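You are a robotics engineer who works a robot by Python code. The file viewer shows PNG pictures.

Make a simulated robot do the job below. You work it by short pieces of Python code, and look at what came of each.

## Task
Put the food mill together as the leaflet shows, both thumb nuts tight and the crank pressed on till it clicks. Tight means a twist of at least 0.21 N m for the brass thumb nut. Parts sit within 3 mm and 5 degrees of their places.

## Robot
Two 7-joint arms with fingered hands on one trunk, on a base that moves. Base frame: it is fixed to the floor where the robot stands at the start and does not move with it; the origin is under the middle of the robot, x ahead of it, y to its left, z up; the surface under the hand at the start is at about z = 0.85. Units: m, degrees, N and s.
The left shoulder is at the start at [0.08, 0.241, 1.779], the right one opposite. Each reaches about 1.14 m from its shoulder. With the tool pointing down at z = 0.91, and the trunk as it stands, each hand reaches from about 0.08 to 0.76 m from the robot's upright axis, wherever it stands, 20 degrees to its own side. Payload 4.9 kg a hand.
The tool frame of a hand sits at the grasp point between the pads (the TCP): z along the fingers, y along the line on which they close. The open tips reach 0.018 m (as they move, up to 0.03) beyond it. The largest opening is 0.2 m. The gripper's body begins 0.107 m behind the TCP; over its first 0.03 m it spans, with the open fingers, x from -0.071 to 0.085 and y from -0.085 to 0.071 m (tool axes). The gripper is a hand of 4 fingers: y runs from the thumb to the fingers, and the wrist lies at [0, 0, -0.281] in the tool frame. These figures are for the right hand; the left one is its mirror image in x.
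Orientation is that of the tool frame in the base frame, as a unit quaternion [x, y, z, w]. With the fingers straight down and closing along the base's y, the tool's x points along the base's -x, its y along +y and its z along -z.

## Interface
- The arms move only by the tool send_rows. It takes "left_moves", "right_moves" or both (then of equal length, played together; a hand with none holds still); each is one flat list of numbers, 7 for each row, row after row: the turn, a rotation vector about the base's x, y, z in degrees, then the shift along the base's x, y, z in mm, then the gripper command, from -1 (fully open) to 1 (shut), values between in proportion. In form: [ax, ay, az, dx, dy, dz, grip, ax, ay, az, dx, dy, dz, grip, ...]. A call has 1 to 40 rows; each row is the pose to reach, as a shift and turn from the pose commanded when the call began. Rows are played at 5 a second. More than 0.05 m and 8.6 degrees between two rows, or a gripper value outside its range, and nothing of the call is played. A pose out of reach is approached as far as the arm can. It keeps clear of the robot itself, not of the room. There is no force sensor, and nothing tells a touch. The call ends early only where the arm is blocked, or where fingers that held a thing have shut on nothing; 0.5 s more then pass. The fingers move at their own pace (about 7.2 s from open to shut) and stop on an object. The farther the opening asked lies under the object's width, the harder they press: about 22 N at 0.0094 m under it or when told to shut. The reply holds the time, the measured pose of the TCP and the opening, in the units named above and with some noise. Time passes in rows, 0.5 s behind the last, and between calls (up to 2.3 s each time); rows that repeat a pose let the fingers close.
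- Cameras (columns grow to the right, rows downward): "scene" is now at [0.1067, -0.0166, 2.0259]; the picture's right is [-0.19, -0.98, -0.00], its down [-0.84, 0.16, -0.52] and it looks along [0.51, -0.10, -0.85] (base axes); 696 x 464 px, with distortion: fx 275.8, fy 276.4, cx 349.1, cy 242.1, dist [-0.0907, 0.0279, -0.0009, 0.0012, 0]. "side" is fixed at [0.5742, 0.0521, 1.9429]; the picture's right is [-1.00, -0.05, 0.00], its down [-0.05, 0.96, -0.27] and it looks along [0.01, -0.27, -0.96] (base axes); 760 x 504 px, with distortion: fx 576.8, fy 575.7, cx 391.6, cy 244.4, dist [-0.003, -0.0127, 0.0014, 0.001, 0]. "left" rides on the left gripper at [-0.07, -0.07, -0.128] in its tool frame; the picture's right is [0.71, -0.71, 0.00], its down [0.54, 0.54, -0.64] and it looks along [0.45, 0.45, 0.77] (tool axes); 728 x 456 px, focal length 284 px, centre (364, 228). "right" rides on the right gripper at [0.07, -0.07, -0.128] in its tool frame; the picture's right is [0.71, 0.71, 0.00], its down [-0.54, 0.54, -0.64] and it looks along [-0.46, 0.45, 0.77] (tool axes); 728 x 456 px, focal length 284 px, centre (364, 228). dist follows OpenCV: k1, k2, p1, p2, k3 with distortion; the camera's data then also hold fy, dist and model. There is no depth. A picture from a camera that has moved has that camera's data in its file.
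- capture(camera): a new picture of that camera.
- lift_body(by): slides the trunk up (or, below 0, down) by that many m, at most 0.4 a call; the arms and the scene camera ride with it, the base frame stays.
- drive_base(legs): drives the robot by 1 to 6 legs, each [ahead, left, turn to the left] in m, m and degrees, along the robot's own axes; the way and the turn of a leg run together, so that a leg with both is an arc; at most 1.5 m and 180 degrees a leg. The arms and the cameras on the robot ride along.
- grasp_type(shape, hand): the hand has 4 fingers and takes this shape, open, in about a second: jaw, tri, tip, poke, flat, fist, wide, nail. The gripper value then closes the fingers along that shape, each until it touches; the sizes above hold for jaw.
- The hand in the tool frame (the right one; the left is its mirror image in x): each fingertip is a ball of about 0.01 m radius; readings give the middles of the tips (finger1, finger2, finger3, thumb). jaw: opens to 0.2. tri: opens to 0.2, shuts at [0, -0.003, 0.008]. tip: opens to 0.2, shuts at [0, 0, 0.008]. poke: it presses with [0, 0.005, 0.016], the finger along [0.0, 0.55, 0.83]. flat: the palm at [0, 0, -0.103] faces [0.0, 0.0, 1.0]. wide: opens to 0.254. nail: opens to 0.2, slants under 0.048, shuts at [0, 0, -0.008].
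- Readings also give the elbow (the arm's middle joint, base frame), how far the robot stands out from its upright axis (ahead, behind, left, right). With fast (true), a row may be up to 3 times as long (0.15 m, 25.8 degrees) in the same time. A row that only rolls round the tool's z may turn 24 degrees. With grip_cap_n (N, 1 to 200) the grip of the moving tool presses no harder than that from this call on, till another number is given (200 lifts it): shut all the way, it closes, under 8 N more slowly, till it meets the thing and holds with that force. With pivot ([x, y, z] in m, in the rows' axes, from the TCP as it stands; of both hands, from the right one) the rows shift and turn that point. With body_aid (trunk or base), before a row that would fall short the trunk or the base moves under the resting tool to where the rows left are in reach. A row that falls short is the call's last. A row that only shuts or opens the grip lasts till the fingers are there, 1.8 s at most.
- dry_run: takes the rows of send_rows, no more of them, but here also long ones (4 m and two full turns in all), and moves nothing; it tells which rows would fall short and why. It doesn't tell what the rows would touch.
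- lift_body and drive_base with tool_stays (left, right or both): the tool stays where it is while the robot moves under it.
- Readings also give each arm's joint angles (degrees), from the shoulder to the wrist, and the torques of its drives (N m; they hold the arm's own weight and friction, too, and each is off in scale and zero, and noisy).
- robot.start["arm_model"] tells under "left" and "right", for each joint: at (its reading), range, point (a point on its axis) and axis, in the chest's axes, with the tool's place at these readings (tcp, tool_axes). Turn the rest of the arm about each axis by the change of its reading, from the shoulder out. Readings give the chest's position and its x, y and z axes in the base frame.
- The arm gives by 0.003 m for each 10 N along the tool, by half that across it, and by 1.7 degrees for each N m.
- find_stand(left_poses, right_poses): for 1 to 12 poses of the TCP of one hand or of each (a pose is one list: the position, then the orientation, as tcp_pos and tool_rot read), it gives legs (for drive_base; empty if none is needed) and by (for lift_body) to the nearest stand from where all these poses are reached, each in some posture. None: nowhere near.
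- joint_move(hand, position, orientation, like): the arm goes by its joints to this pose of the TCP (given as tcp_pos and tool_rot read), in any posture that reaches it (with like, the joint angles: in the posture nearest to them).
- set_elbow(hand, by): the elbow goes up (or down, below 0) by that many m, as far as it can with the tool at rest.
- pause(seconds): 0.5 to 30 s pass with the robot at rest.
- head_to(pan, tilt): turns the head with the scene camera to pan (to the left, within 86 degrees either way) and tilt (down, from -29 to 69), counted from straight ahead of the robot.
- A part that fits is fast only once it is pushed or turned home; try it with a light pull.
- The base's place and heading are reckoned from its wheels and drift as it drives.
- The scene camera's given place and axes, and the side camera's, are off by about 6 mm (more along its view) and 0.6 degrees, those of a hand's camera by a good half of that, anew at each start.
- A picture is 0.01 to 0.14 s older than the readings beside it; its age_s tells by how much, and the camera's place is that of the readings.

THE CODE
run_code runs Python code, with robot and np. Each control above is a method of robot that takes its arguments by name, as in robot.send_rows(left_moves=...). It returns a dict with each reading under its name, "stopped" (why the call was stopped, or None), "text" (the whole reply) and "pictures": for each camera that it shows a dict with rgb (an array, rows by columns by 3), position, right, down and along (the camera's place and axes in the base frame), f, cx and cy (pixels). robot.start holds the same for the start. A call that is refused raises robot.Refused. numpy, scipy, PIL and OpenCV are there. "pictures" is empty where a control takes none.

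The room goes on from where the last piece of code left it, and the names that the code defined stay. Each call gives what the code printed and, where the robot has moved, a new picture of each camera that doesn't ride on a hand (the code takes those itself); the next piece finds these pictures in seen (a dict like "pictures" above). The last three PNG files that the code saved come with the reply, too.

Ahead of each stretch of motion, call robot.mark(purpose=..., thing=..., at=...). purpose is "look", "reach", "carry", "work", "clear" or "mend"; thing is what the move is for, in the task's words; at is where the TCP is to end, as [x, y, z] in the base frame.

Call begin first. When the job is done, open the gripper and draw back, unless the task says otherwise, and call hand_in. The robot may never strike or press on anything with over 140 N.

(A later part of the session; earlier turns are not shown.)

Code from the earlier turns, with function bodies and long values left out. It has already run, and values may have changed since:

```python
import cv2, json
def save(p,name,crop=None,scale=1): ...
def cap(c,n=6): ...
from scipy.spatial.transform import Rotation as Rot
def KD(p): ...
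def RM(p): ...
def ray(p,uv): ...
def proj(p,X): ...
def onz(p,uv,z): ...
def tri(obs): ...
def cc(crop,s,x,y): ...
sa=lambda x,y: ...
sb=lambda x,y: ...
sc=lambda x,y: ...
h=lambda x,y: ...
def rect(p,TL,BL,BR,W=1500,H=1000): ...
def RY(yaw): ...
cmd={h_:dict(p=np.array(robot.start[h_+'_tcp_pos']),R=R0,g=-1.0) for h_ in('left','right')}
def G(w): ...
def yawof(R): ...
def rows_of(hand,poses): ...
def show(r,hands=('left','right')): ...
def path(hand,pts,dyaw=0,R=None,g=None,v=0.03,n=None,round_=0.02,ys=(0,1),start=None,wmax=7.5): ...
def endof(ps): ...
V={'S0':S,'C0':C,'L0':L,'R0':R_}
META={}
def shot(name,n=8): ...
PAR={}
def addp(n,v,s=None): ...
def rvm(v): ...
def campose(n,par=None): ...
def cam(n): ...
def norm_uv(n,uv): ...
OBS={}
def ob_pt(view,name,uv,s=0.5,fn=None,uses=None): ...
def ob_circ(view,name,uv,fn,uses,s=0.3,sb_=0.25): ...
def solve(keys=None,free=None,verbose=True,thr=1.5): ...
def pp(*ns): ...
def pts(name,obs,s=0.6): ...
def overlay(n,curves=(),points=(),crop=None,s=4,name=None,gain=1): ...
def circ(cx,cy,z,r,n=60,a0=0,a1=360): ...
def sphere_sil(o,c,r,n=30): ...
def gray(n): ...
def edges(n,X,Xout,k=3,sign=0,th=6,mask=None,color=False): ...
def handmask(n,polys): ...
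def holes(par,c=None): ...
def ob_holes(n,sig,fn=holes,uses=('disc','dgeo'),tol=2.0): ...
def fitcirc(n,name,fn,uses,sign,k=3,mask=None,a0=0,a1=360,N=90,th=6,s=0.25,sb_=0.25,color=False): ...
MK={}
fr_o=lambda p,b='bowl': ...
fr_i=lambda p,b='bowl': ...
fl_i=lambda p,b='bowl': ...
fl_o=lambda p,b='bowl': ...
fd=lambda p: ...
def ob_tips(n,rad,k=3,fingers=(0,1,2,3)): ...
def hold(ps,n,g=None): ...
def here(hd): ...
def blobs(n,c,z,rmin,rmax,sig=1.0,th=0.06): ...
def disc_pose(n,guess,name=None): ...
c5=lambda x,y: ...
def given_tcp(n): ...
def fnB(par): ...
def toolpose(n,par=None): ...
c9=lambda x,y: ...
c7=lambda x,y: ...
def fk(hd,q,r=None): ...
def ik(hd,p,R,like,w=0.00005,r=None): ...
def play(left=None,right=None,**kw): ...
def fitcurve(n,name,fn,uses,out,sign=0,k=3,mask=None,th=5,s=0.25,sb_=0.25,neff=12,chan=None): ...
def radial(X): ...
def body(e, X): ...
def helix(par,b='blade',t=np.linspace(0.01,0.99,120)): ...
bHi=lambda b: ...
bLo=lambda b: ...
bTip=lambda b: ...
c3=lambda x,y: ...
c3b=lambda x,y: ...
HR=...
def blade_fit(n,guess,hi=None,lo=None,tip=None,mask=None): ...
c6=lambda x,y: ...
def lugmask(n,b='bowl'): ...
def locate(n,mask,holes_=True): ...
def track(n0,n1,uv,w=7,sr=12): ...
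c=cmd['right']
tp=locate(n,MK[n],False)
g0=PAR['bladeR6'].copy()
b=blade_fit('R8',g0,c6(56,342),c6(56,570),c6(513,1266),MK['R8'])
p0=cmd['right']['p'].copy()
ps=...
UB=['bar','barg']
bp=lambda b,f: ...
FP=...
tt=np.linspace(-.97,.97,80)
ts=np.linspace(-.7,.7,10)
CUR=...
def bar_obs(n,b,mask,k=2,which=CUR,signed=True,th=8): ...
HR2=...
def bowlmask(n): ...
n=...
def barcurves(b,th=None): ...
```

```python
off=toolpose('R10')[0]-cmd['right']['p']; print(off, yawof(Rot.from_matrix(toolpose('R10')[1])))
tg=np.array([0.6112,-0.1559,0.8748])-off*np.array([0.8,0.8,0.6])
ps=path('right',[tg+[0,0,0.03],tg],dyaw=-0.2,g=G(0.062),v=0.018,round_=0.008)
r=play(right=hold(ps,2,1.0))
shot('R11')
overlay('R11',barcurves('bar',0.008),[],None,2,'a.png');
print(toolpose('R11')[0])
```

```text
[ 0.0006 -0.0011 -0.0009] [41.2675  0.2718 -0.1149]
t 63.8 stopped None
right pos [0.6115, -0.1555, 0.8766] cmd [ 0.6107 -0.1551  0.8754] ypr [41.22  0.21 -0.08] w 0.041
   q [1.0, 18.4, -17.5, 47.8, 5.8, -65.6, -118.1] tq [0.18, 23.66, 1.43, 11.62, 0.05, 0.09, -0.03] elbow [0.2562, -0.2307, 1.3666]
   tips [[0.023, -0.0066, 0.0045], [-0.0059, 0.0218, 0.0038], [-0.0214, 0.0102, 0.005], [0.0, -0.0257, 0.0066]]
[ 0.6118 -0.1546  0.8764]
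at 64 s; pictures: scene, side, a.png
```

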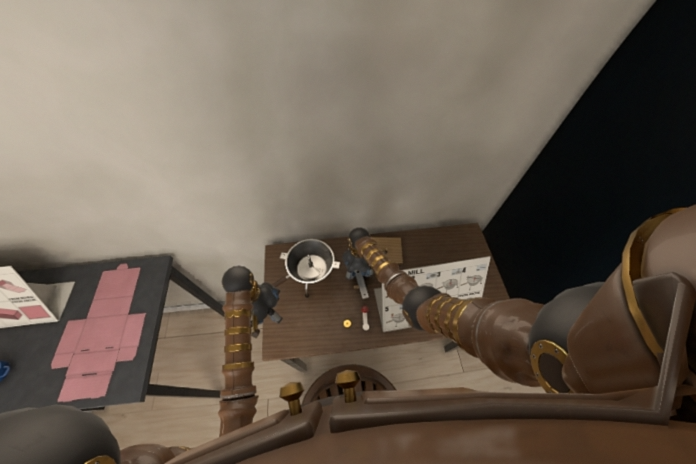

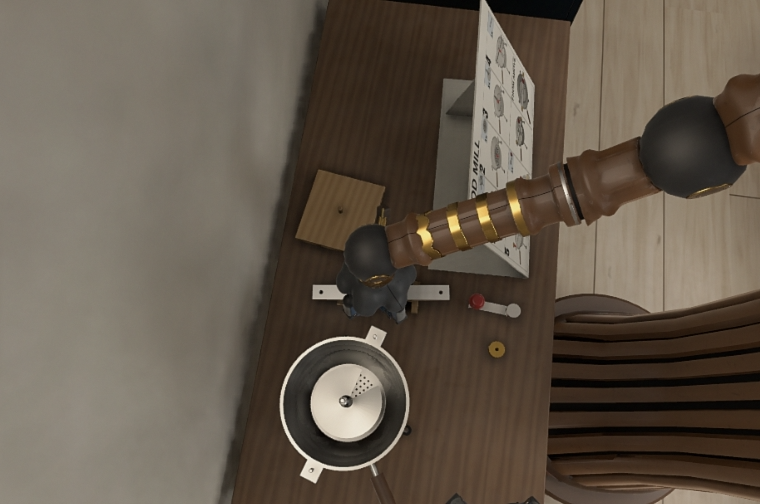

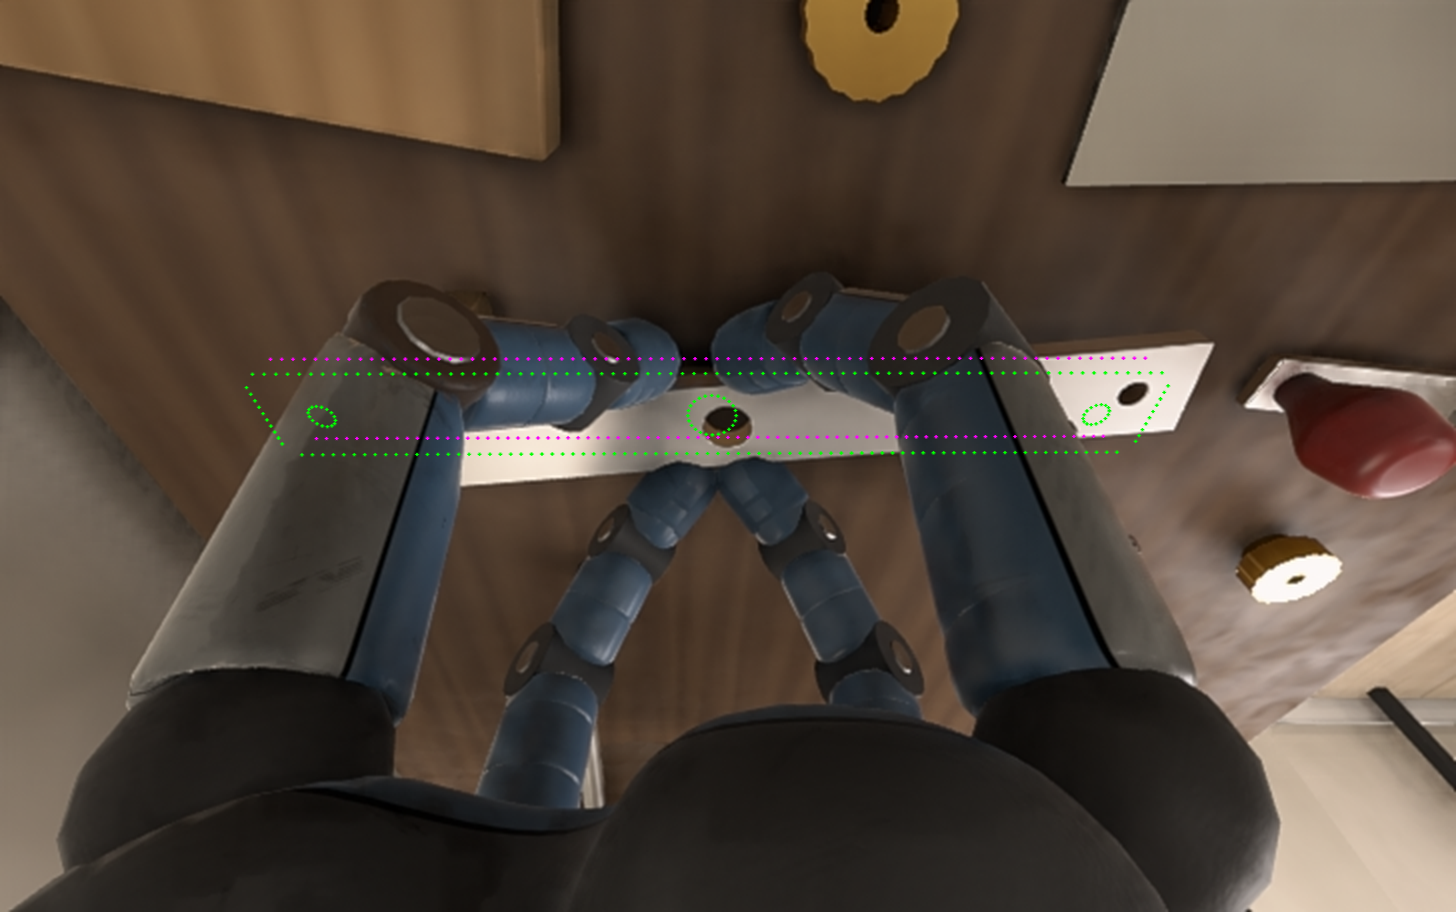

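```python
shot('S11')
HR3=[[(125,690),(330,330),(365,278),(440,278),(500,315),(650,315),(684,350),(670,398),(570,435),(468,435),(410,725),(400,790),(60,790)],[(708,350),(735,310),(810,268),(985,275),(1045,355),(1200,670),(965,715),(895,420),(800,390),(730,397)],[(625,495),(680,458),(770,455),(850,520),(930,700),(815,700),(760,550),(720,495),(675,550),(580,810),(478,795),(505,660)]]
MK['R11']=handmask('R11',HR3); MK['S11']=handmask('S11',[[(668,520),(835,520),(835,650),(668,650)]])
pts('nutF',{'R11':h(882,11)}); pts('nutN',{'R11':h(1296,580)}); pts('blk3',{'R11':h(546,160)})
pts('plate',{'R11':h(1065,186),'R10':h(961,136),'R9':h(152,147),'R5':h(162,156),'S0':sa(790,594),'L5':h(186,152)})
solve([k for k in OBS if k[0]=='R11' or k[1]=='plate'],['vR11','plate']); pp('vR11','plate')
def bar_fit(name,guess,views,pts_=(),signed=True,sig=(.01,.01,.01,.2,.1,.2),ks=(4,2),free=(),extra=()):
    addp(name,guess,np.array(sig)); keys0=list(extra)
    for v,f,uv in pts_: ob_pt(v,f,uv,0.8,bp(name,FP[f]),[name,'barg']); keys0.append((v,f))
    if pts_: solve(keys0,[name],False)
    for k in ks:
        keys=list(keys0)
        for v,which in views.items(): keys+=bar_obs(v,name,MK.get(v),k,which or CUR,signed)
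        solve(keys,[name]+list(free),k==ks[-1])
    pp(name); print('tilt/yaw',np.degrees(PAR[name][3:]).round(2),[k for k in keys])
bar_fit('bar11',PAR['bar']+[0,0,0.004,0,0,0.1],{'R11':None,'S11':None},[('R11','brC',h(727,427)),('R11','brN',h(1133,393)),('R11','brNc1',h(1214,343)),('R11','brNc2',h(1172,430)),('S11','brF',np.array([321,292.5]))])
print('rel tcp',PAR['bar11'][:3]-toolpose('R11')[0])
overlay('R11',barcurves('bar11',0.008),[],(200,130,640,290),3.4,'a.png');overlay('S11',barcurves('bar11'),[],(300,250,470,340),8,'b.png');
```

```text
rms 0.74 it 3
vR11 [ 0.0001 -0.0014 -0.0012 -0.     -0.0005  0.0016] +- [0.2 0.1 0.4 1.6 1.5 1.1]
plate [ 0.519  -0.2086  0.8525] +- [0.2 0.2 0.4]
rms 0.35 it 2
bar11 [ 0.607  -0.155   0.8731  0.0148  0.0086  0.0392] +- [0.1 0.1 0.2 9.9 1.5 0.9]
tilt/yaw [0.85 0.49 2.25] [('R11', 'brC'), ('R11', 'brN'), ('R11', 'brNc1'), ('R11', 'brNc2'), ('S11', 'brF'), ('R11', 'bare+'), ('R11', 'bare-'), ('R11', 'barx-'), ('R11', 'barhC'), ('R11', 'barh-'), ('S11', 'bare+'), ('S11', 'bare-'), ('S11', 'barx+'), ('S11', 'barx-'), ('S11', 'barh+'), ('S11', 'barh-')]
rel tcp [-0.0048  0.001  -0.0022]
at 64 s; pictures: a.png, b.png
```

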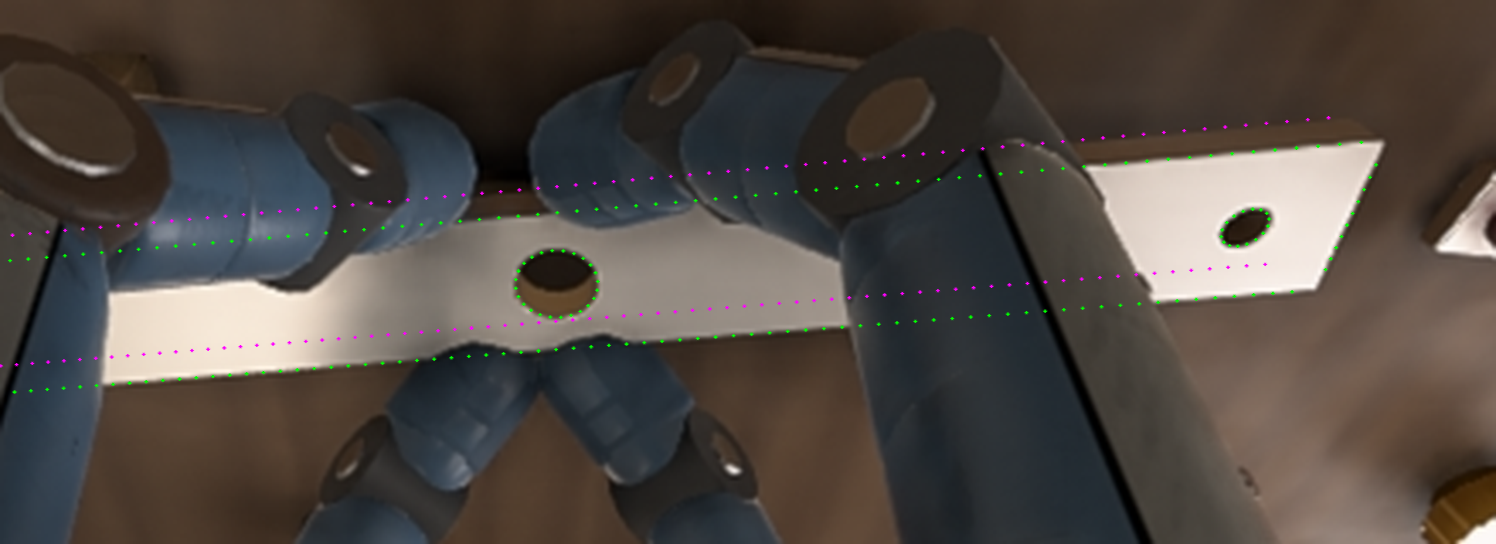

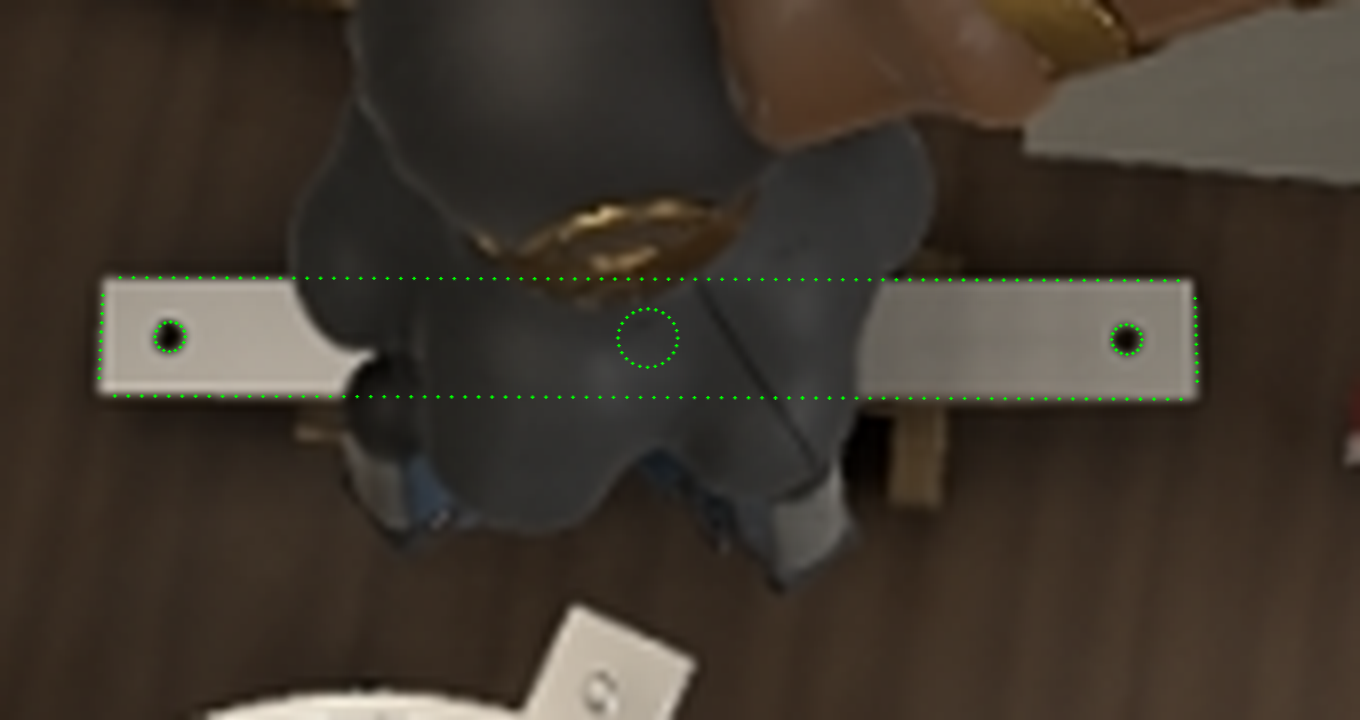

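```python
addp('byaw',[np.radians(-112.7)]); addp('lugg',[0.1275,0.014,0.1116,0.022])
def bowlE(par,b='bowl',y='byaw'): return np.r_[par[b][:3],0,0,par[y][0]]
def lug_obs(n,mask,k=2,b='bowl',y='byaw',sides=(1,-1)):
    keys=[]; o,_=campose(n)
    for sg in sides:
        for nm,f,o_ in(('a',lambda g,sg=sg:np.c_[sg*np.linspace(.106,.124,10),np.full(10,g[1]),np.zeros(10)],[0,1,0]),('b',lambda g,sg=sg:np.c_[sg*np.linspace(.106,.124,10),np.full(10,-g[1]),np.zeros(10)],[0,-1,0]),('c',lambda g,sg=sg:np.c_[np.full(10,sg*g[0]),ts*g[1],np.zeros(10)],[sg,0,0])):
            fn=lambda par,f=f:body(bowlE(par,b,y),f(par['lugg'])); ow=body(bowlE(PAR,b,y),o_)-PAR[b][:3]
            if n[0]!='S' and ow@(o-fn(PAR).mean(0))>0: continue
            if fitcurve(n,'lug%s%d'%(nm,sg),fn,[b,y,'lugg'],lambda X,ow=ow:np.tile(ow,(len(X),1)),-1,k,mask,th=15,neff=2)>=4: keys.append((n,'lug%s%d'%(nm,sg)))
    return keys
stud=lambda sg,top,b='bowl',y='byaw':(lambda par:body(bowlE(par,b,y),[sg*par['lugg'][2],0,par['lugg'][3]*top]))
US=['bowl','byaw','lugg']
ob_pt('L5','studRt',cc((180,125),12,328,508),0.5,stud(1,1),US); ob_pt('L5','studLt',cc((485,125),12,1117-720,531),0.5,stud(-1,1),US)
ob_pt('R5','studLt',h(1039,354),0.7,stud(-1,1),US); ob_pt('L6','studLt',h(1319,621),1,stud(-1,1),US); ob_pt('R6','studLt',cc((170,0),3.8,1432,798),1,stud(-1,1),US)
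for n in('S7','L0','L5','R5','R6','R7','R8'): print(n,len(lug_obs(n,MK['L5'] if n=='L5' else handmask(n,HR) if n[0]=='R' else None)),end=' ')
for k in [k for k in OBS if 'bar11' in OBS[k][2] or any(u.startswith('bladeR') for u in OBS[k][2])]: del OBS[k]
solve(); pp('bowl','byaw','lugg','barg','mR'); print(np.degrees(PAR['byaw']),stud(1,1)(PAR),stud(-1,1)(PAR))
print('tip',tri([(cam('R9'),h(703,371)),(cam('S10'),np.array([343.6,401.5]))]))
robot.mark(purpose='carry',thing='bridge',at=[0.651,0.042,0.995])
p0=cmd['right']['p'].copy()
r=play(right=path('right',[p0+[0,-0.002,0.05]],v=0.012))
shot('R12'); MK['R12']=MK['R11']
for u in (h(727,427),h(1133,393)): track('R11','R12',u,14,8)
overlay('R12',[],[],(200,130,640,290),3.4,'a.png');
overlay('S10',[circ(*stud(s_,1)(PAR),.003,12) for s_ in(1,-1)],[PAR['bowl']+[0,0,0.04]],(290,320,400,490),7,'b.png');
```

```text
S7 6 L0 3 L5 1 R5 3 R6 4 R7 4 R8 4 rms 0.38 it 4
  high ('S0', 'blk3') [-1.6  2.2]
  high ('S0', 'shTip') [-1.1 -1.8]
  high ('R6', 'luga1') [ 1.4  1.4  1.4  1.1 -5.5 -0.1]
  high ('R7', 'luga1') [ 1.2  1.2  0.9  0.9 -4.6 -0.3]
  high ('R8', 'luga1') 1.5
  high trL1 [1.9]
  high trL2 [2.9]
  high trR2 [2.7]
  high trR3 [1.6]
bowl [0.6528 0.0459 0.9844] +- [0.2 0.2 0.4]
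byaw [-1.9669] +- [1.]
lugg [0.1274 0.0138 0.1117 0.0186] +- [0.2 0.1 0.3 0.3]
barg [0.1116 0.1277 0.0141 0.007  0.0035] +- [0.1 0.2 0.1 0.2 0.1]
mR [0.0051 0.0002 0.0013 0.002  0.007  0.0033] +- [0.1 0.2 0.3 0.8 0.7 0.6]
[-112.6923] [ 0.6097 -0.0572  1.003 ] [0.6959 0.1489 1.003 ]
tip (array([0.6499, 0.0467, 1.0297]), [array([0.2, 0. ]), array([ 0. , -0.1])])
t 65.5 stopped None
right pos [0.6076, -0.1561, 0.9263] cmd [ 0.6107 -0.1571  0.9254] ypr [41.22  0.15  0.07] w 0.0409
   q [3.2, 13.9, -17.3, 61.8, 4.1, -75.1, -118.7] tq [-0.19, 22.0, 0.87, 13.08, 0.0, -0.1, -0.02] elbow [0.2255, -0.236, 1.3537]
   tips [[0.0233, -0.0062, 0.0044], [-0.0049, 0.0227, 0.0043], [-0.0224, 0.0091, 0.0035], [0.0, -0.0257, 0.0066]]
track [ 0.56 -0.06] 0.95; track [-2.43  1.78] 0.99;
at 65 s; pictures: scene, side, a.png, b.png
```

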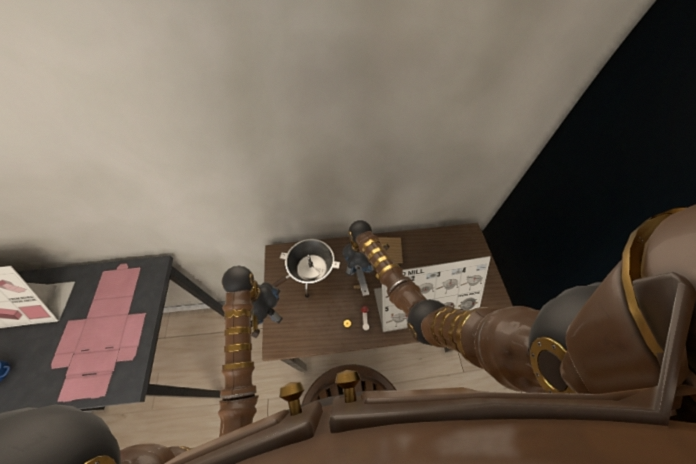

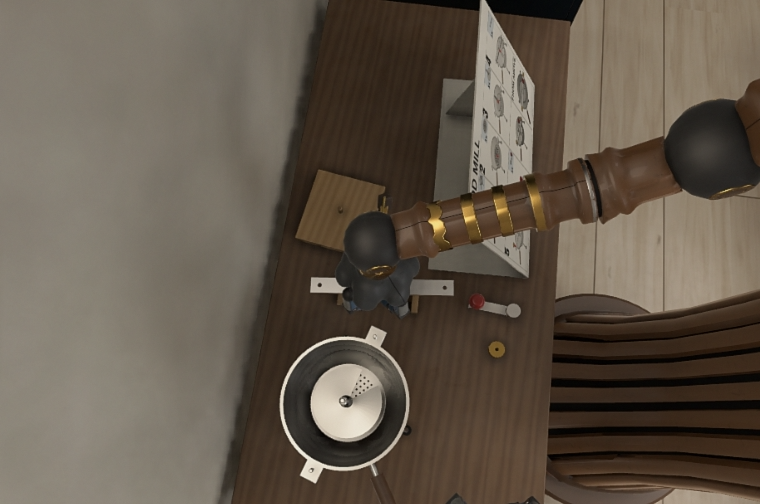

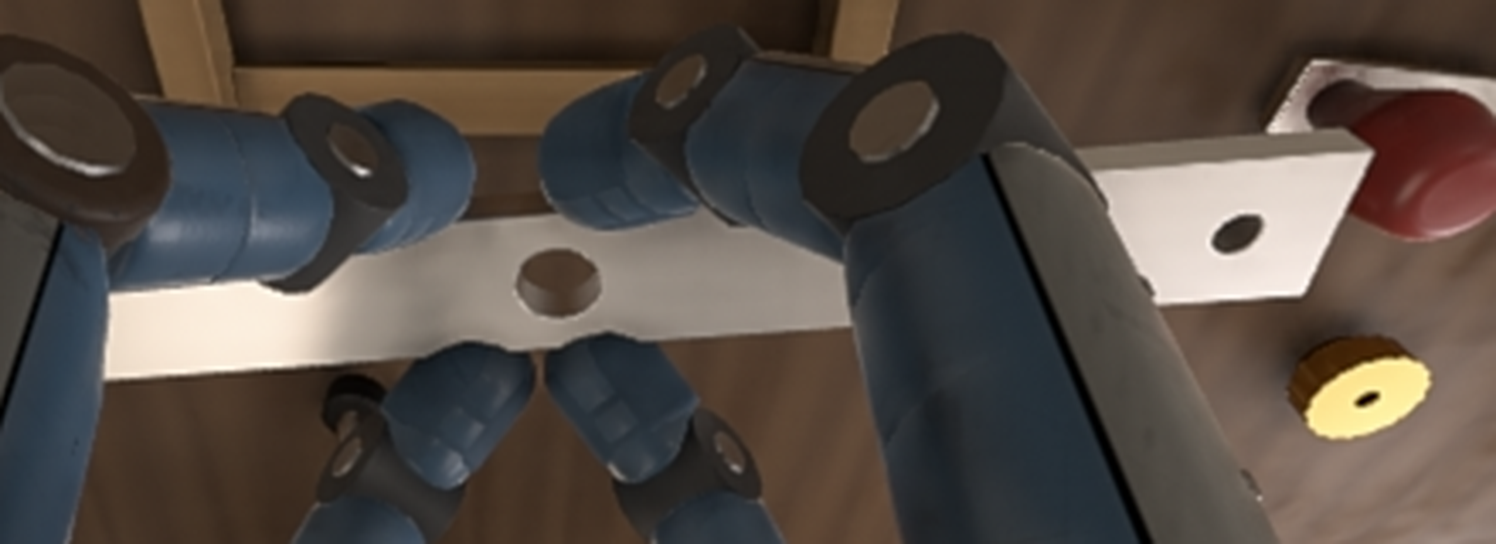

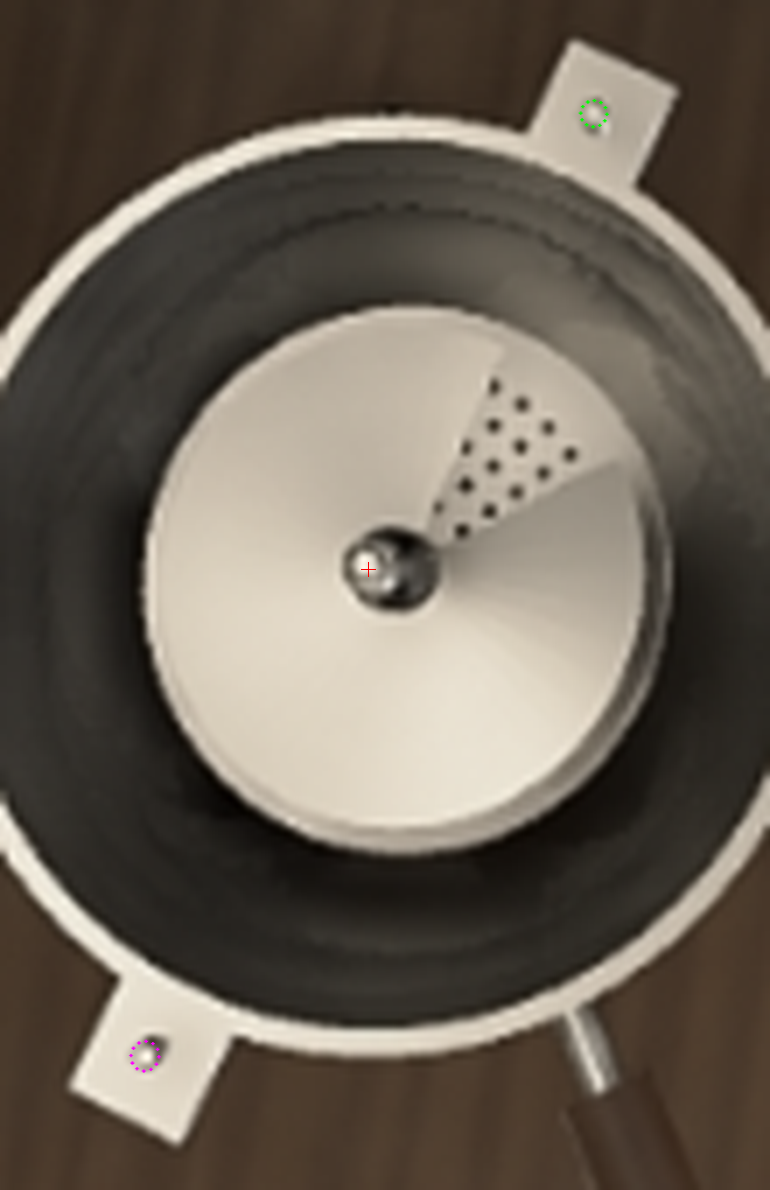

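```python
ps=path('right',[(0.611,-0.157,1.055),(0.648,0.03,1.065),(0.650,0.042,1.045)],dyaw=-114.3,v=0.028,ys=(0.27,0.98),round_=0.015,wmax=8.2)
play(right=ps,dry=True)
r=play(right=ps)
shot('R13');shot('S13'); MK['R13']=MK['R11']
for u in (h(727,427),h(1133,393)): track('R11','R13',u,14,8)
overlay('R13',[],[],None,2,'a.png');
overlay('S13',[circ(*stud(s_,1)(PAR),.003,12) for s_ in(1,-1)],[PAR['bowl']+[0,0,0.04]],(270,310,430,500),6,'b.png');
```

```text
25 rows: every row is in reach
right fingertips at the last pose, as now bent (base frame): [[0.638, 0.062, 1.04], [0.673, 0.044, 1.041], [0.665, 0.024, 1.041], [0.625, 0.034, 1.039]]
t 71.7 stopped None
right pos [0.6503, 0.0415, 1.0465] cmd [0.65  0.042 1.045] ypr [-72.91   0.05   0.32] w 0.0417
   q [-21.9, 24.3, -7.2, 63.3, 3.1, -87.2, 11.2] tq [0.11, 28.39, 0.86, 14.1, 0.1, -0.04, -0.04] elbow [0.2857, -0.1527, 1.3916]
   tips [[0.0233, -0.0062, 0.0044], [-0.0049, 0.0227, 0.0043], [-0.0224, 0.0096, 0.0041], [0.0002, -0.025, 0.0049]]
track [1.21 0.29] 0.87; track [-3.7  -1.15] 0.96;
at 72 s; pictures: scene, side, a.png, b.png
```

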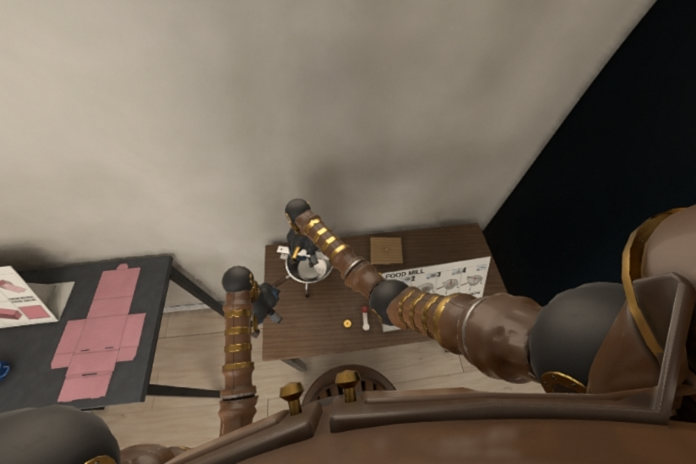

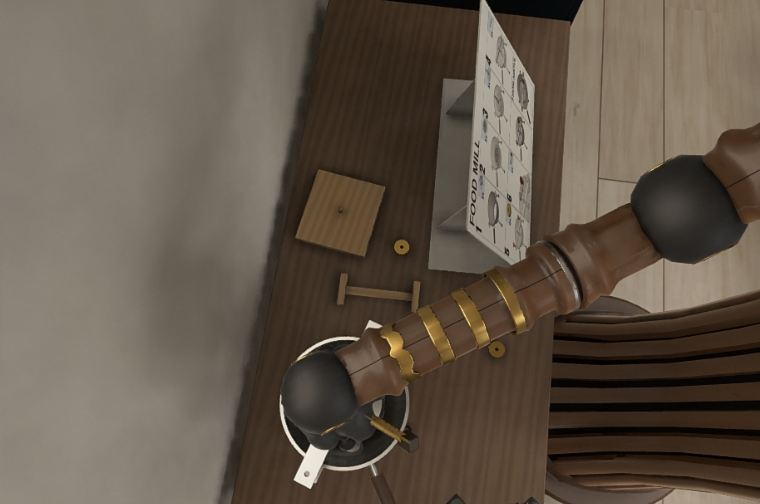

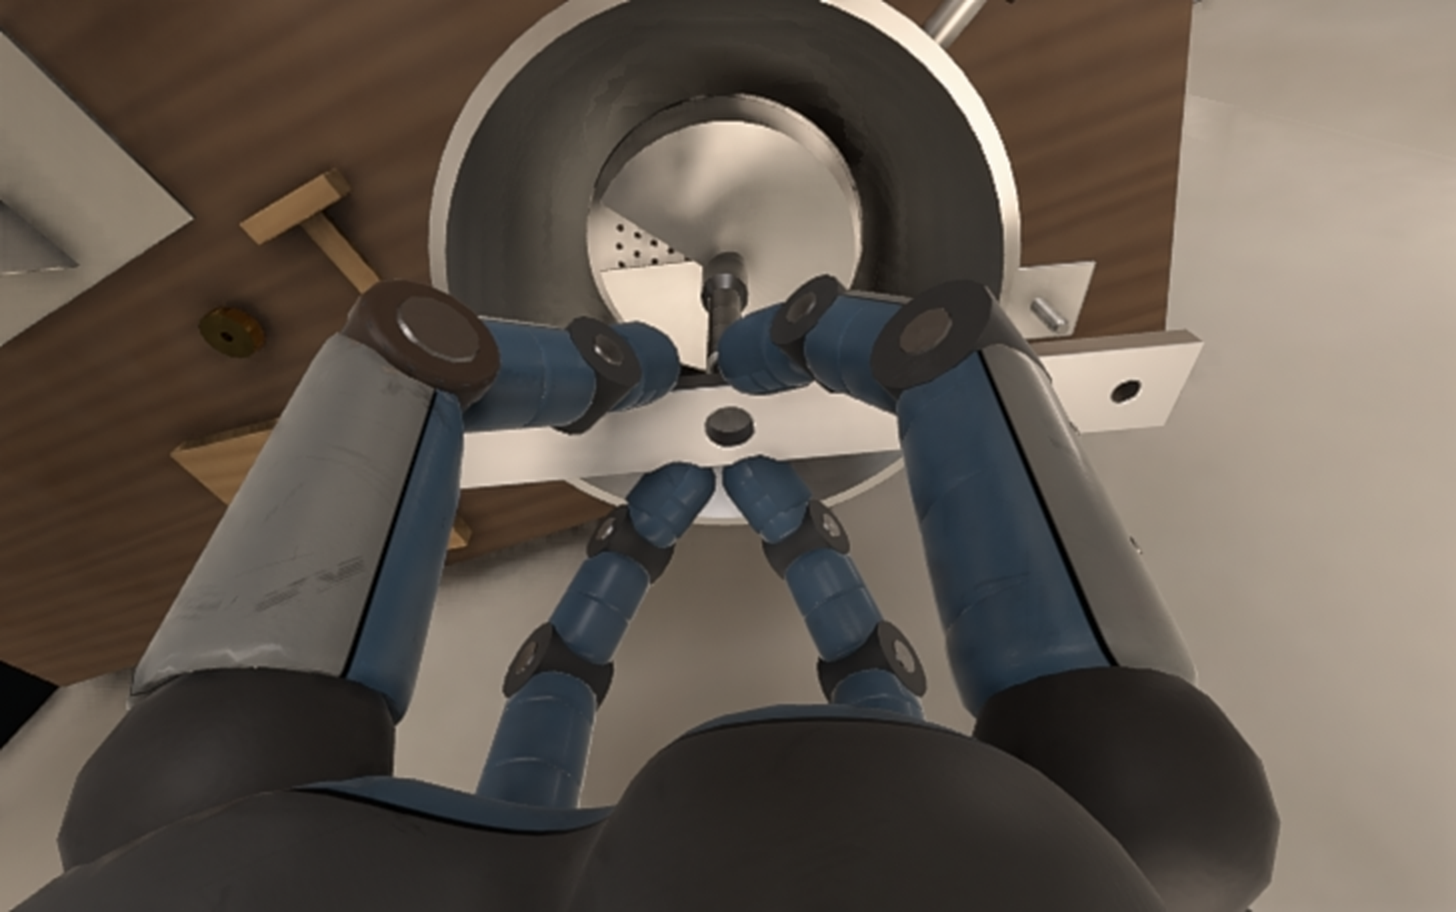

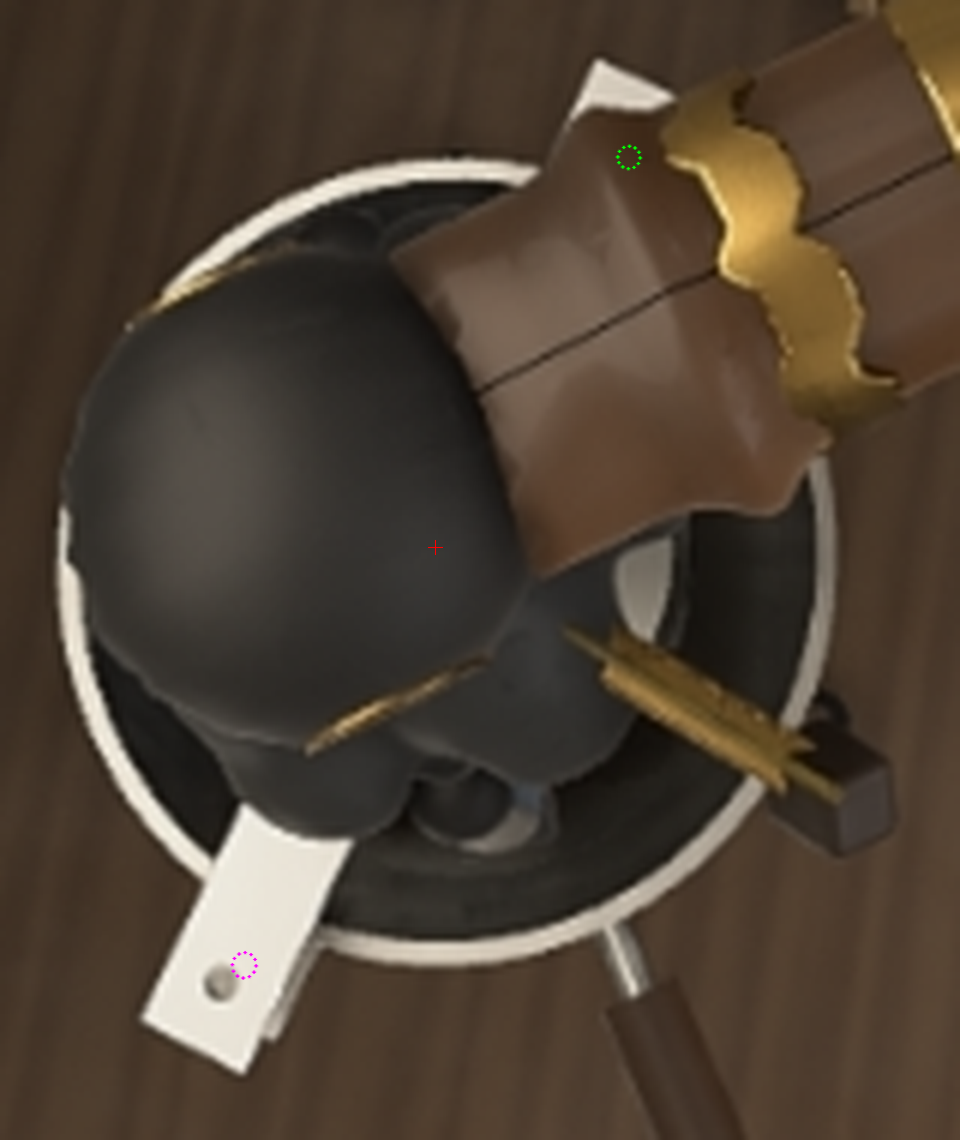

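```python
n='R13'
def barmask(n,b):
    m=np.zeros(V[n]['rgb'].shape[:2],np.uint8); X=np.array([[sx*.13,sy*.016,z] for sx in(1,-1) for sy in(1,-1) for z in(0.001,-.009)])
    cv2.fillConvexPoly(m,cv2.convexHull(proj(cam(n),body(b,X)).round().astype(np.int32)),1); return cv2.dilate(m,np.ones((5,5)))>0
g0=np.r_[0.653,0.046,1.043,0,0,np.radians(-112.7)]
def locate2(n,mask):
    locate(n,mask,False); keys=[k for k in OBS if k[0]==n and k[1] in('rimo','rimi','plate','nutF','studLt','studRt')]+lug_obs(n,mask); solve(keys,['v'+n])
    tp,Rt=toolpose(n); print(n,'tcp',tp,'fit-cmd',((tp-META[n]['cp'])*1000).round(1),yawof(Rot.from_matrix(Rt)).round(2)); return tp
pts('plate',{n:h(193,218)}); pts('nutF',{n:h(227,338)})
tp=locate2(n,MK[n]|barmask(n,g0))
s6=lambda x,y:cc((270,310),6,x,y)
MK['S13']=np.ones((504,760),bool); MK['S13'][452:]=False
bar_fit('bar13',g0,{'R13':None,'S13':['e+','x-']},[('R13','brC',h(729.5,427)),('R13','brN',h(1126,391)),('R13','brNc1',h(1203,341)),('R13','brNc2',h(1164,426)),('S13','brFc2',s6(599,57)),('S13','brNc2',s6(140,1019)),('S13','brNc1',s6(245,1077)),('S13','brN',s6(222,984))],signed=False,ks=(2,2))
def bar_report(b):
    for nm,f,T in(('R',FP['brF'],stud(1,1)(PAR)),('C',FP['brC'],PAR['bowl']+[0,0,0.0405]),('L',FP['brN'],stud(-1,1)(PAR))):
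        print(nm,'hole bottom - top of stud/shaft (mm)',((body(PAR[b],np.array(f(PAR['barg']))+[0,0,-.008])-T)*1000).round(1))
bar_report('bar13'); print('rel tcp',PAR['bar13'][:3]-tp)
b=blade_fit('R9',PAR['bladeR8'],h(592,177),h(584,245),h(703,371),MK['R9']); print('tip',bTip(b)(PAR))
overlay('R13',barcurves('bar13',0.008),[stud(-1,1)(PAR),bTip(b)(PAR)],(200,110,640,290),3.4,'a.png');
```

```text
rms 0.27 it 1
R13 fit-cmd [-0.  -0.2  0.7] read-cmd [ 0.3 -0.5  1.5] cam-cmd [ 0.  -0.   0.9]
rms 0.28 it 1
R13 tcp [0.65   0.0418 1.0455] fit-cmd [ 0.  -0.2  0.5] [-72.85  -0.06   0.28]
rms 0.48 it 4
  high ('R13', 'brNc1') [2.1 0.1]
rms 0.47 it 2
  high ('R13', 'brNc1') [2.2 0.1]
bar13 [ 0.6528  0.0465  1.0438 -0.0251  0.0095 -1.9694] +- [0.4 0.2 0.6 6.3 9.2 3.9]
tilt/yaw [  -1.44    0.55 -112.84] [('R13', 'brC'), ('R13', 'brN'), ('R13', 'brNc1'), ('R13', 'brNc2'), ('S13', 'brFc2'), ('S13', 'brNc2'), ('S13', 'brNc1'), ('S13', 'brN'), ('R13', 'bare+'), ('R13', 'bare-'), ('R13', 'barx-'), ('R13', 'barhC'), ('R13', 'barh-'), ('S13', 'bare+'), ('S13', 'barx-')]
R hole bottom - top of stud/shaft (mm) [-0.2  0.7 35.7]
C hole bottom - top of stud/shaft (mm) [-0.   0.5 10.8]
L hole bottom - top of stud/shaft (mm) [ 0.2  0.2 29.7]
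rel tcp [ 0.0028  0.0047 -0.0018]
rms 0.52 it 4
  high ('R9', 'bladeHi') [-2.2 -1.7]
bladeR9 [ 0.6541  0.0447  0.9059 -0.002  -0.0025 -1.9522] +- [0.2 0.2 0.8 3.  3.5 5.6]
tilt/yaw deg [  -0.11   -0.14 -111.85]
tip [0.6538 0.0449 1.0227]
at 72 s; pictures: a.png
```

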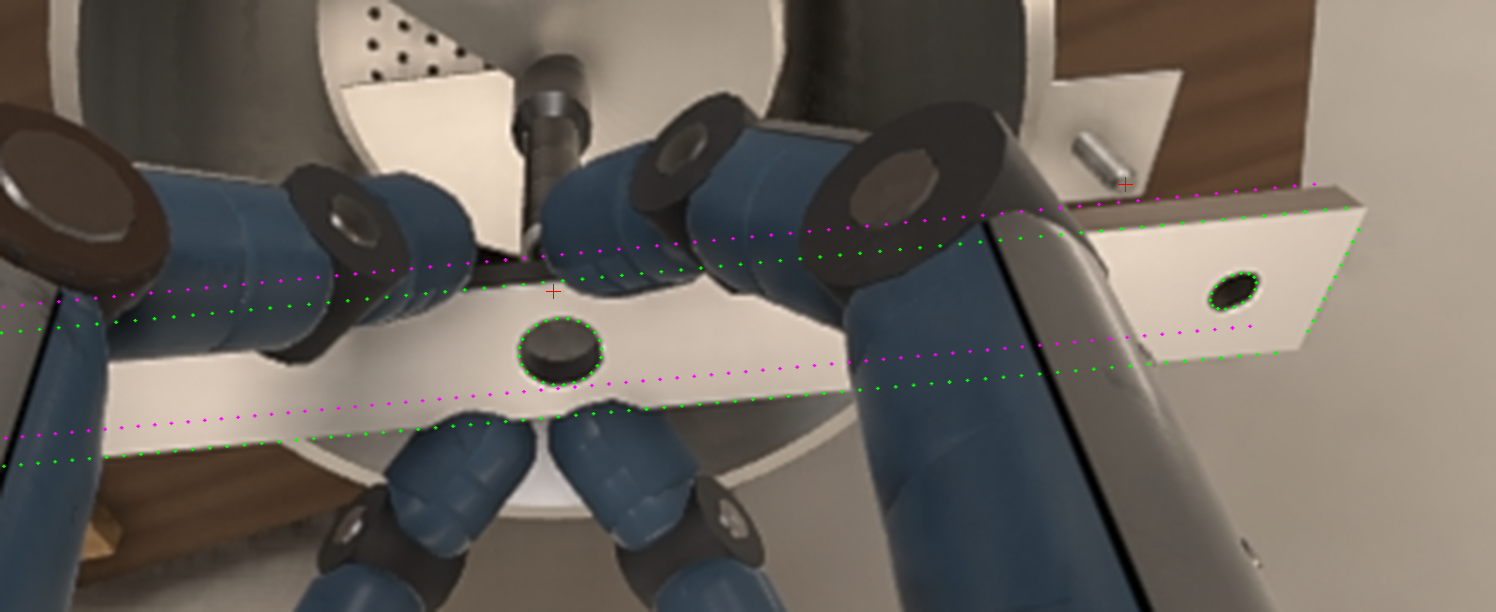

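```python
def adjust(hd,piv,shift,rv=(0,0,0),fr=None,n=5,g=None):
    """turn by rv (deg) about the point piv (rel. TCP), shift; xy and turn come early"""
    c=cmd[hd]; out=[]; piv=np.array(piv,float); shift=np.array(shift,float)
    fr=fr or [0.5*t+0.5*(3*t*t-2*t**3) for t in np.arange(1,n+1)/n]
    for i,f in enumerate(fr):
        e=min(1,(i+1)/max(1,len(fr)//2)); dR=Rot.from_rotvec(np.array(rv,float)*e,degrees=True)
        out.append((c['p']+piv-dR.apply(piv)+shift*[e,e,f],dR*c['R'],c['g'] if g is None else g))
    return out
r=play(right=adjust('right',PAR['bar13'][:3]-tp,[0.0002,-0.0006,-0.0255],[1.4,-0.55,0.1]))
n='R14';shot(n);shot('S14');MK[n]=MK['R11'];MK['S14']=MK['S13']
save(V[n],'a.png',(300,120,640,290),4.4); save(V['S14'],'b.png',(270,310,430,500),6)
```

```text
t 73.2 stopped None
right pos [0.6506, 0.0405, 1.0209] cmd [0.6502 0.0414 1.0194] ypr [-72.75  -0.63   1.24] w 0.0414
   q [-21.7, 24.2, -6.9, 59.9, 3.6, -82.6, 10.5] tq [0.3, 27.59, 0.93, 13.95, 0.04, -0.01, 0.0] elbow [0.2843, -0.1553, 1.3877]
   tips [[0.0233, -0.0062, 0.0044], [-0.0049, 0.0227, 0.0043], [-0.0224, 0.0096, 0.0041], [0.0002, -0.025, 0.0049]]
at 73 s; pictures: scene, side, a.png, b.png
```

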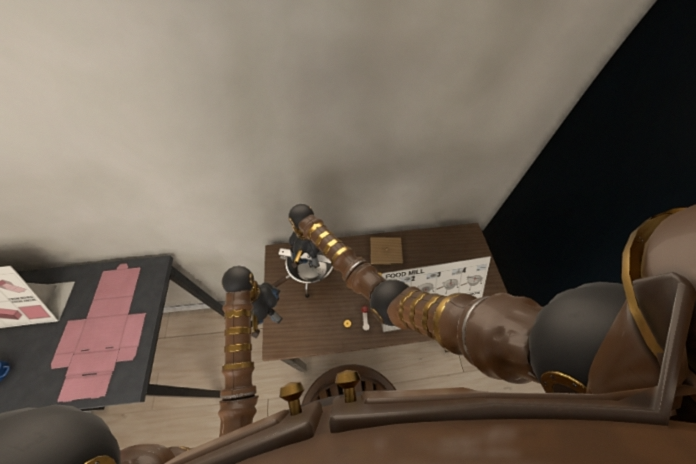

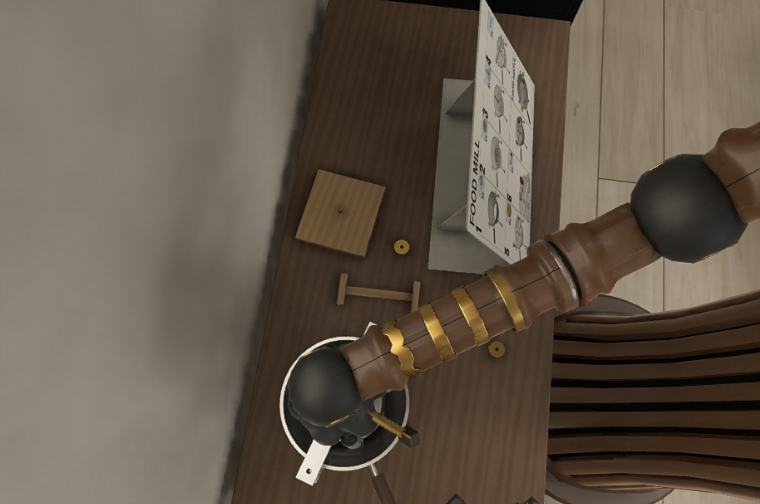

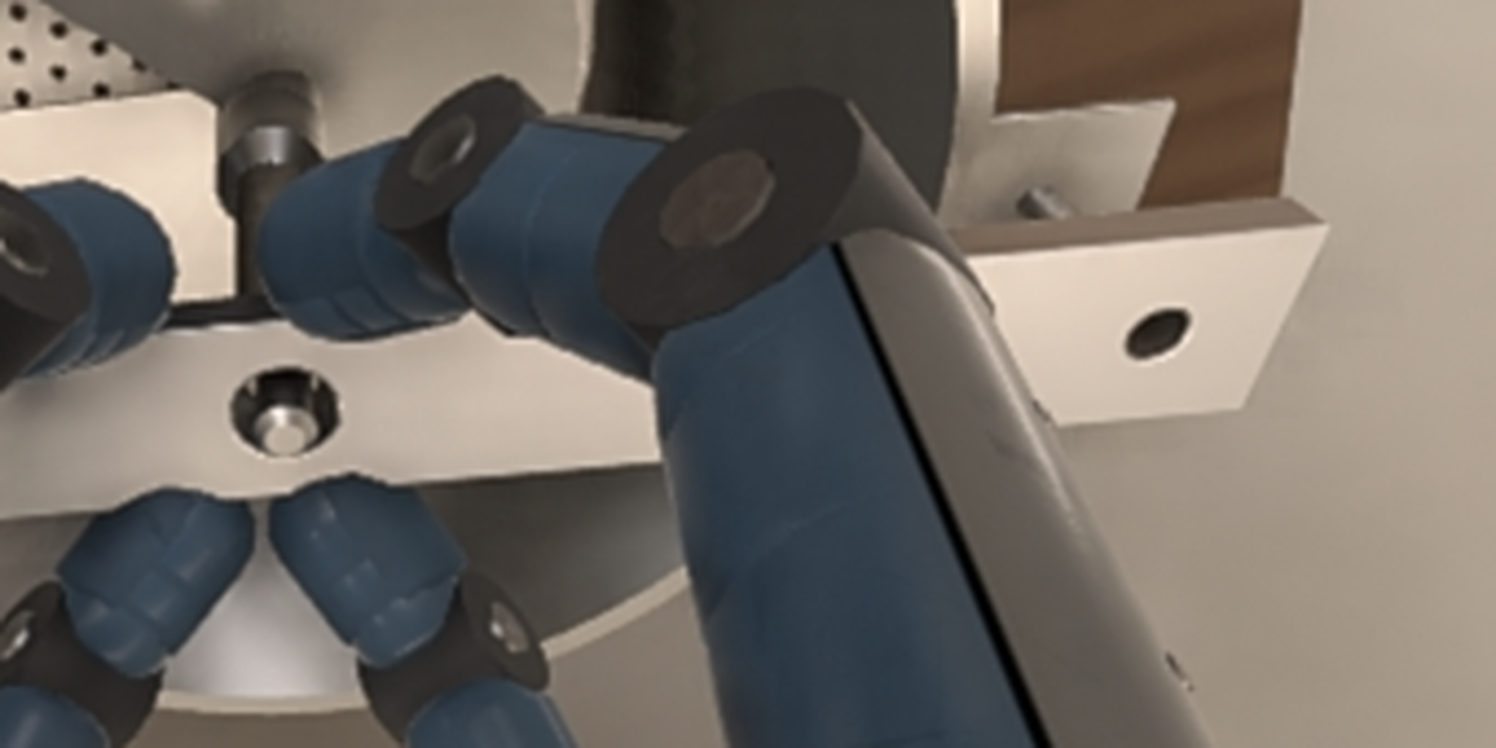

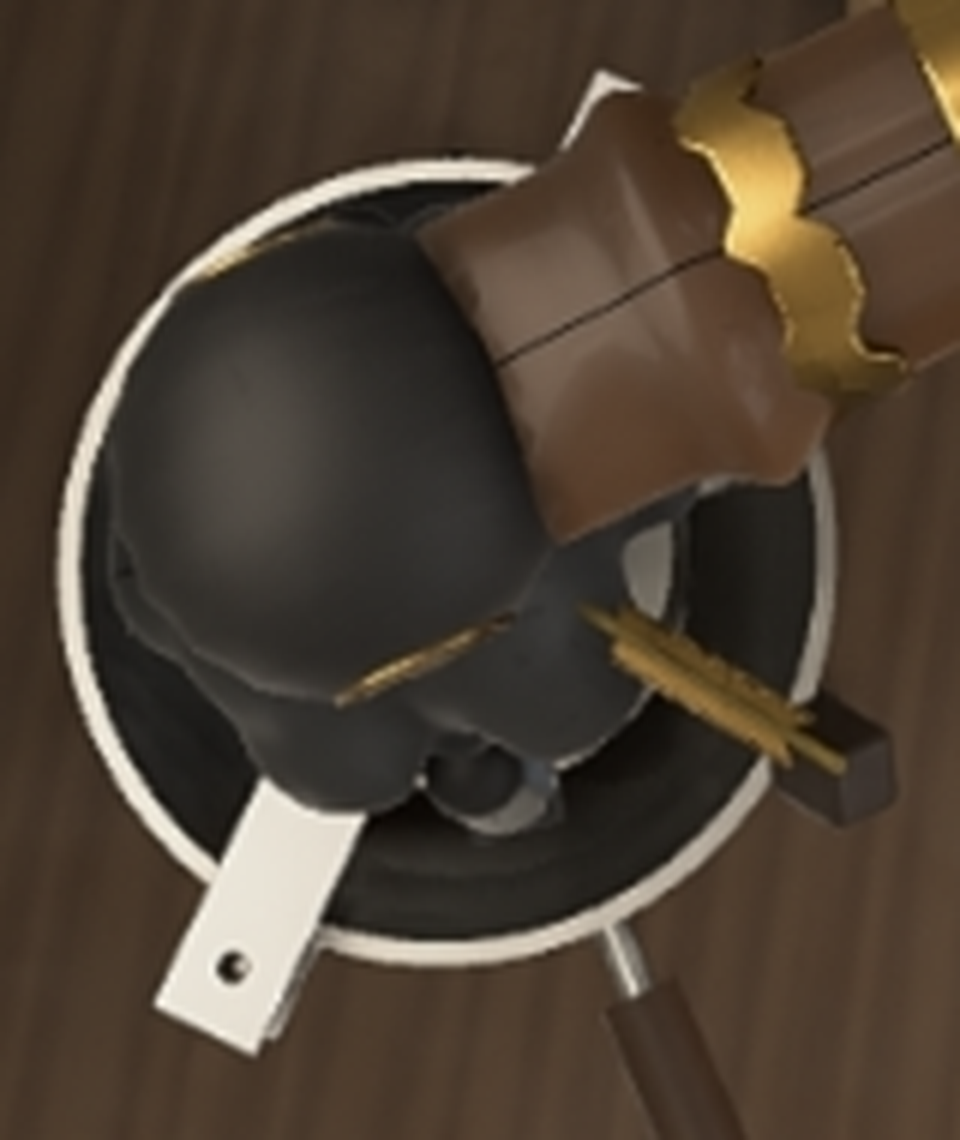

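```python
g0=np.r_[0.653,0.046,1.018,0,0,np.radians(-112.7)]
tp=locate2(n,MK[n]|barmask(n,g0)); c44=lambda x,y:cc((300,120),4.4,x,y)
bar_fit('bar14',g0,{'R14':None,'S14':['e+','x-']},[('R14','brC',c44(285,413)),('R14','brN',c44(1158,334)),('R14','brNc1',c44(1329,223)),('R14','brNc2',c44(1242,408)),('S14','brFc2',s6(599,68)),('S14','brNc2',s6(152,1003)),('S14','brNc1',s6(255,1058)),('S14','brN',s6(234,968))],signed=False,ks=(2,2))
bar_report('bar14'); print('rel tcp',PAR['bar14'][:3]-tp)
for z in(1.0215,1.0227,1.024): print('tip',onz(cam(n),c44(287,440),z))
```

```text
rms 0.25 it 1
R14 fit-cmd [ 0.2 -0.9  0.8] read-cmd [ 0.4 -0.9  1.5] cam-cmd [ 0.5 -1.2  0.9]
rms 0.25 it 0
R14 tcp [0.6504 0.0404 1.0202] fit-cmd [ 0.2 -0.9  0.8] [-72.8   -0.74   1.28]
rms 0.42 it 4
rms 0.42 it 3
bar14 [ 0.6534  0.0451  1.0184 -0.0067 -0.0082 -1.9674] +- [0.4 0.2 0.6 6.4 9.3 4. ]
tilt/yaw [  -0.38   -0.47 -112.73] [('R14', 'brC'), ('R14', 'brN'), ('R14', 'brNc1'), ('R14', 'brNc2'), ('S14', 'brFc2'), ('S14', 'brNc2'), ('S14', 'brNc1'), ('S14', 'brN'), ('R14', 'bare+'), ('R14', 'bare-'), ('R14', 'barx-'), ('R14', 'barhC'), ('R14', 'barh-'), ('S14', 'bare+'), ('S14', 'barx-')]
R hole bottom - top of stud/shaft (mm) [ 0.7 -0.7  7.7]
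C hole bottom - top of stud/shaft (mm) [  0.7  -0.8 -14.5]
L hole bottom - top of stud/shaft (mm) [ 0.7 -0.9  7. ]
rel tcp [ 0.003   0.0047 -0.0018]
tip [0.6553 0.0443 1.0215]
tip [0.6544 0.0447 1.0227]
tip [0.6535 0.0451 1.024 ]
at 73 s; pictures: none, as the robot has not moved
```

```python
r=play(right=adjust('right',[0,0,0],[-0.0007,0.0008,-0.013],fr=[0.15,0.35,0.55,0.7,0.85,1]))
n='R15';shot(n);shot('S15');MK[n]=MK['R11'];MK['S15']=MK['S13']
save(V[n],'a.png',(200,120,640,290),3.4); save(V['S15'],'b.png',(270,310,430,500),6)
for u in (c44(1158,334),c44(1329,223)): track('R14',n,u,12,8)
```

```text
t 74.9 stopped None
right pos [0.6513, 0.0412, 1.0069] cmd [0.6495 0.0422 1.0064] ypr [-72.75  -0.63   1.24] w 0.0416
   q [-22.0, 24.8, -7.0, 57.2, 3.7, -80.4, 10.7] tq [0.31, 27.94, 1.01, 13.85, 0.09, 0.16, -0.05] elbow [0.2855, -0.1515, 1.3895]
   tips [[0.0233, -0.0062, 0.0044], [-0.0049, 0.0227, 0.0043], [-0.0224, 0.0096, 0.0041], [0.0002, -0.025, 0.0049]]
track [-0.33 -0.11] 0.84; track [ 0.11 -0.12] 0.67;
at 75 s; pictures: scene, side, a.png, b.png
```

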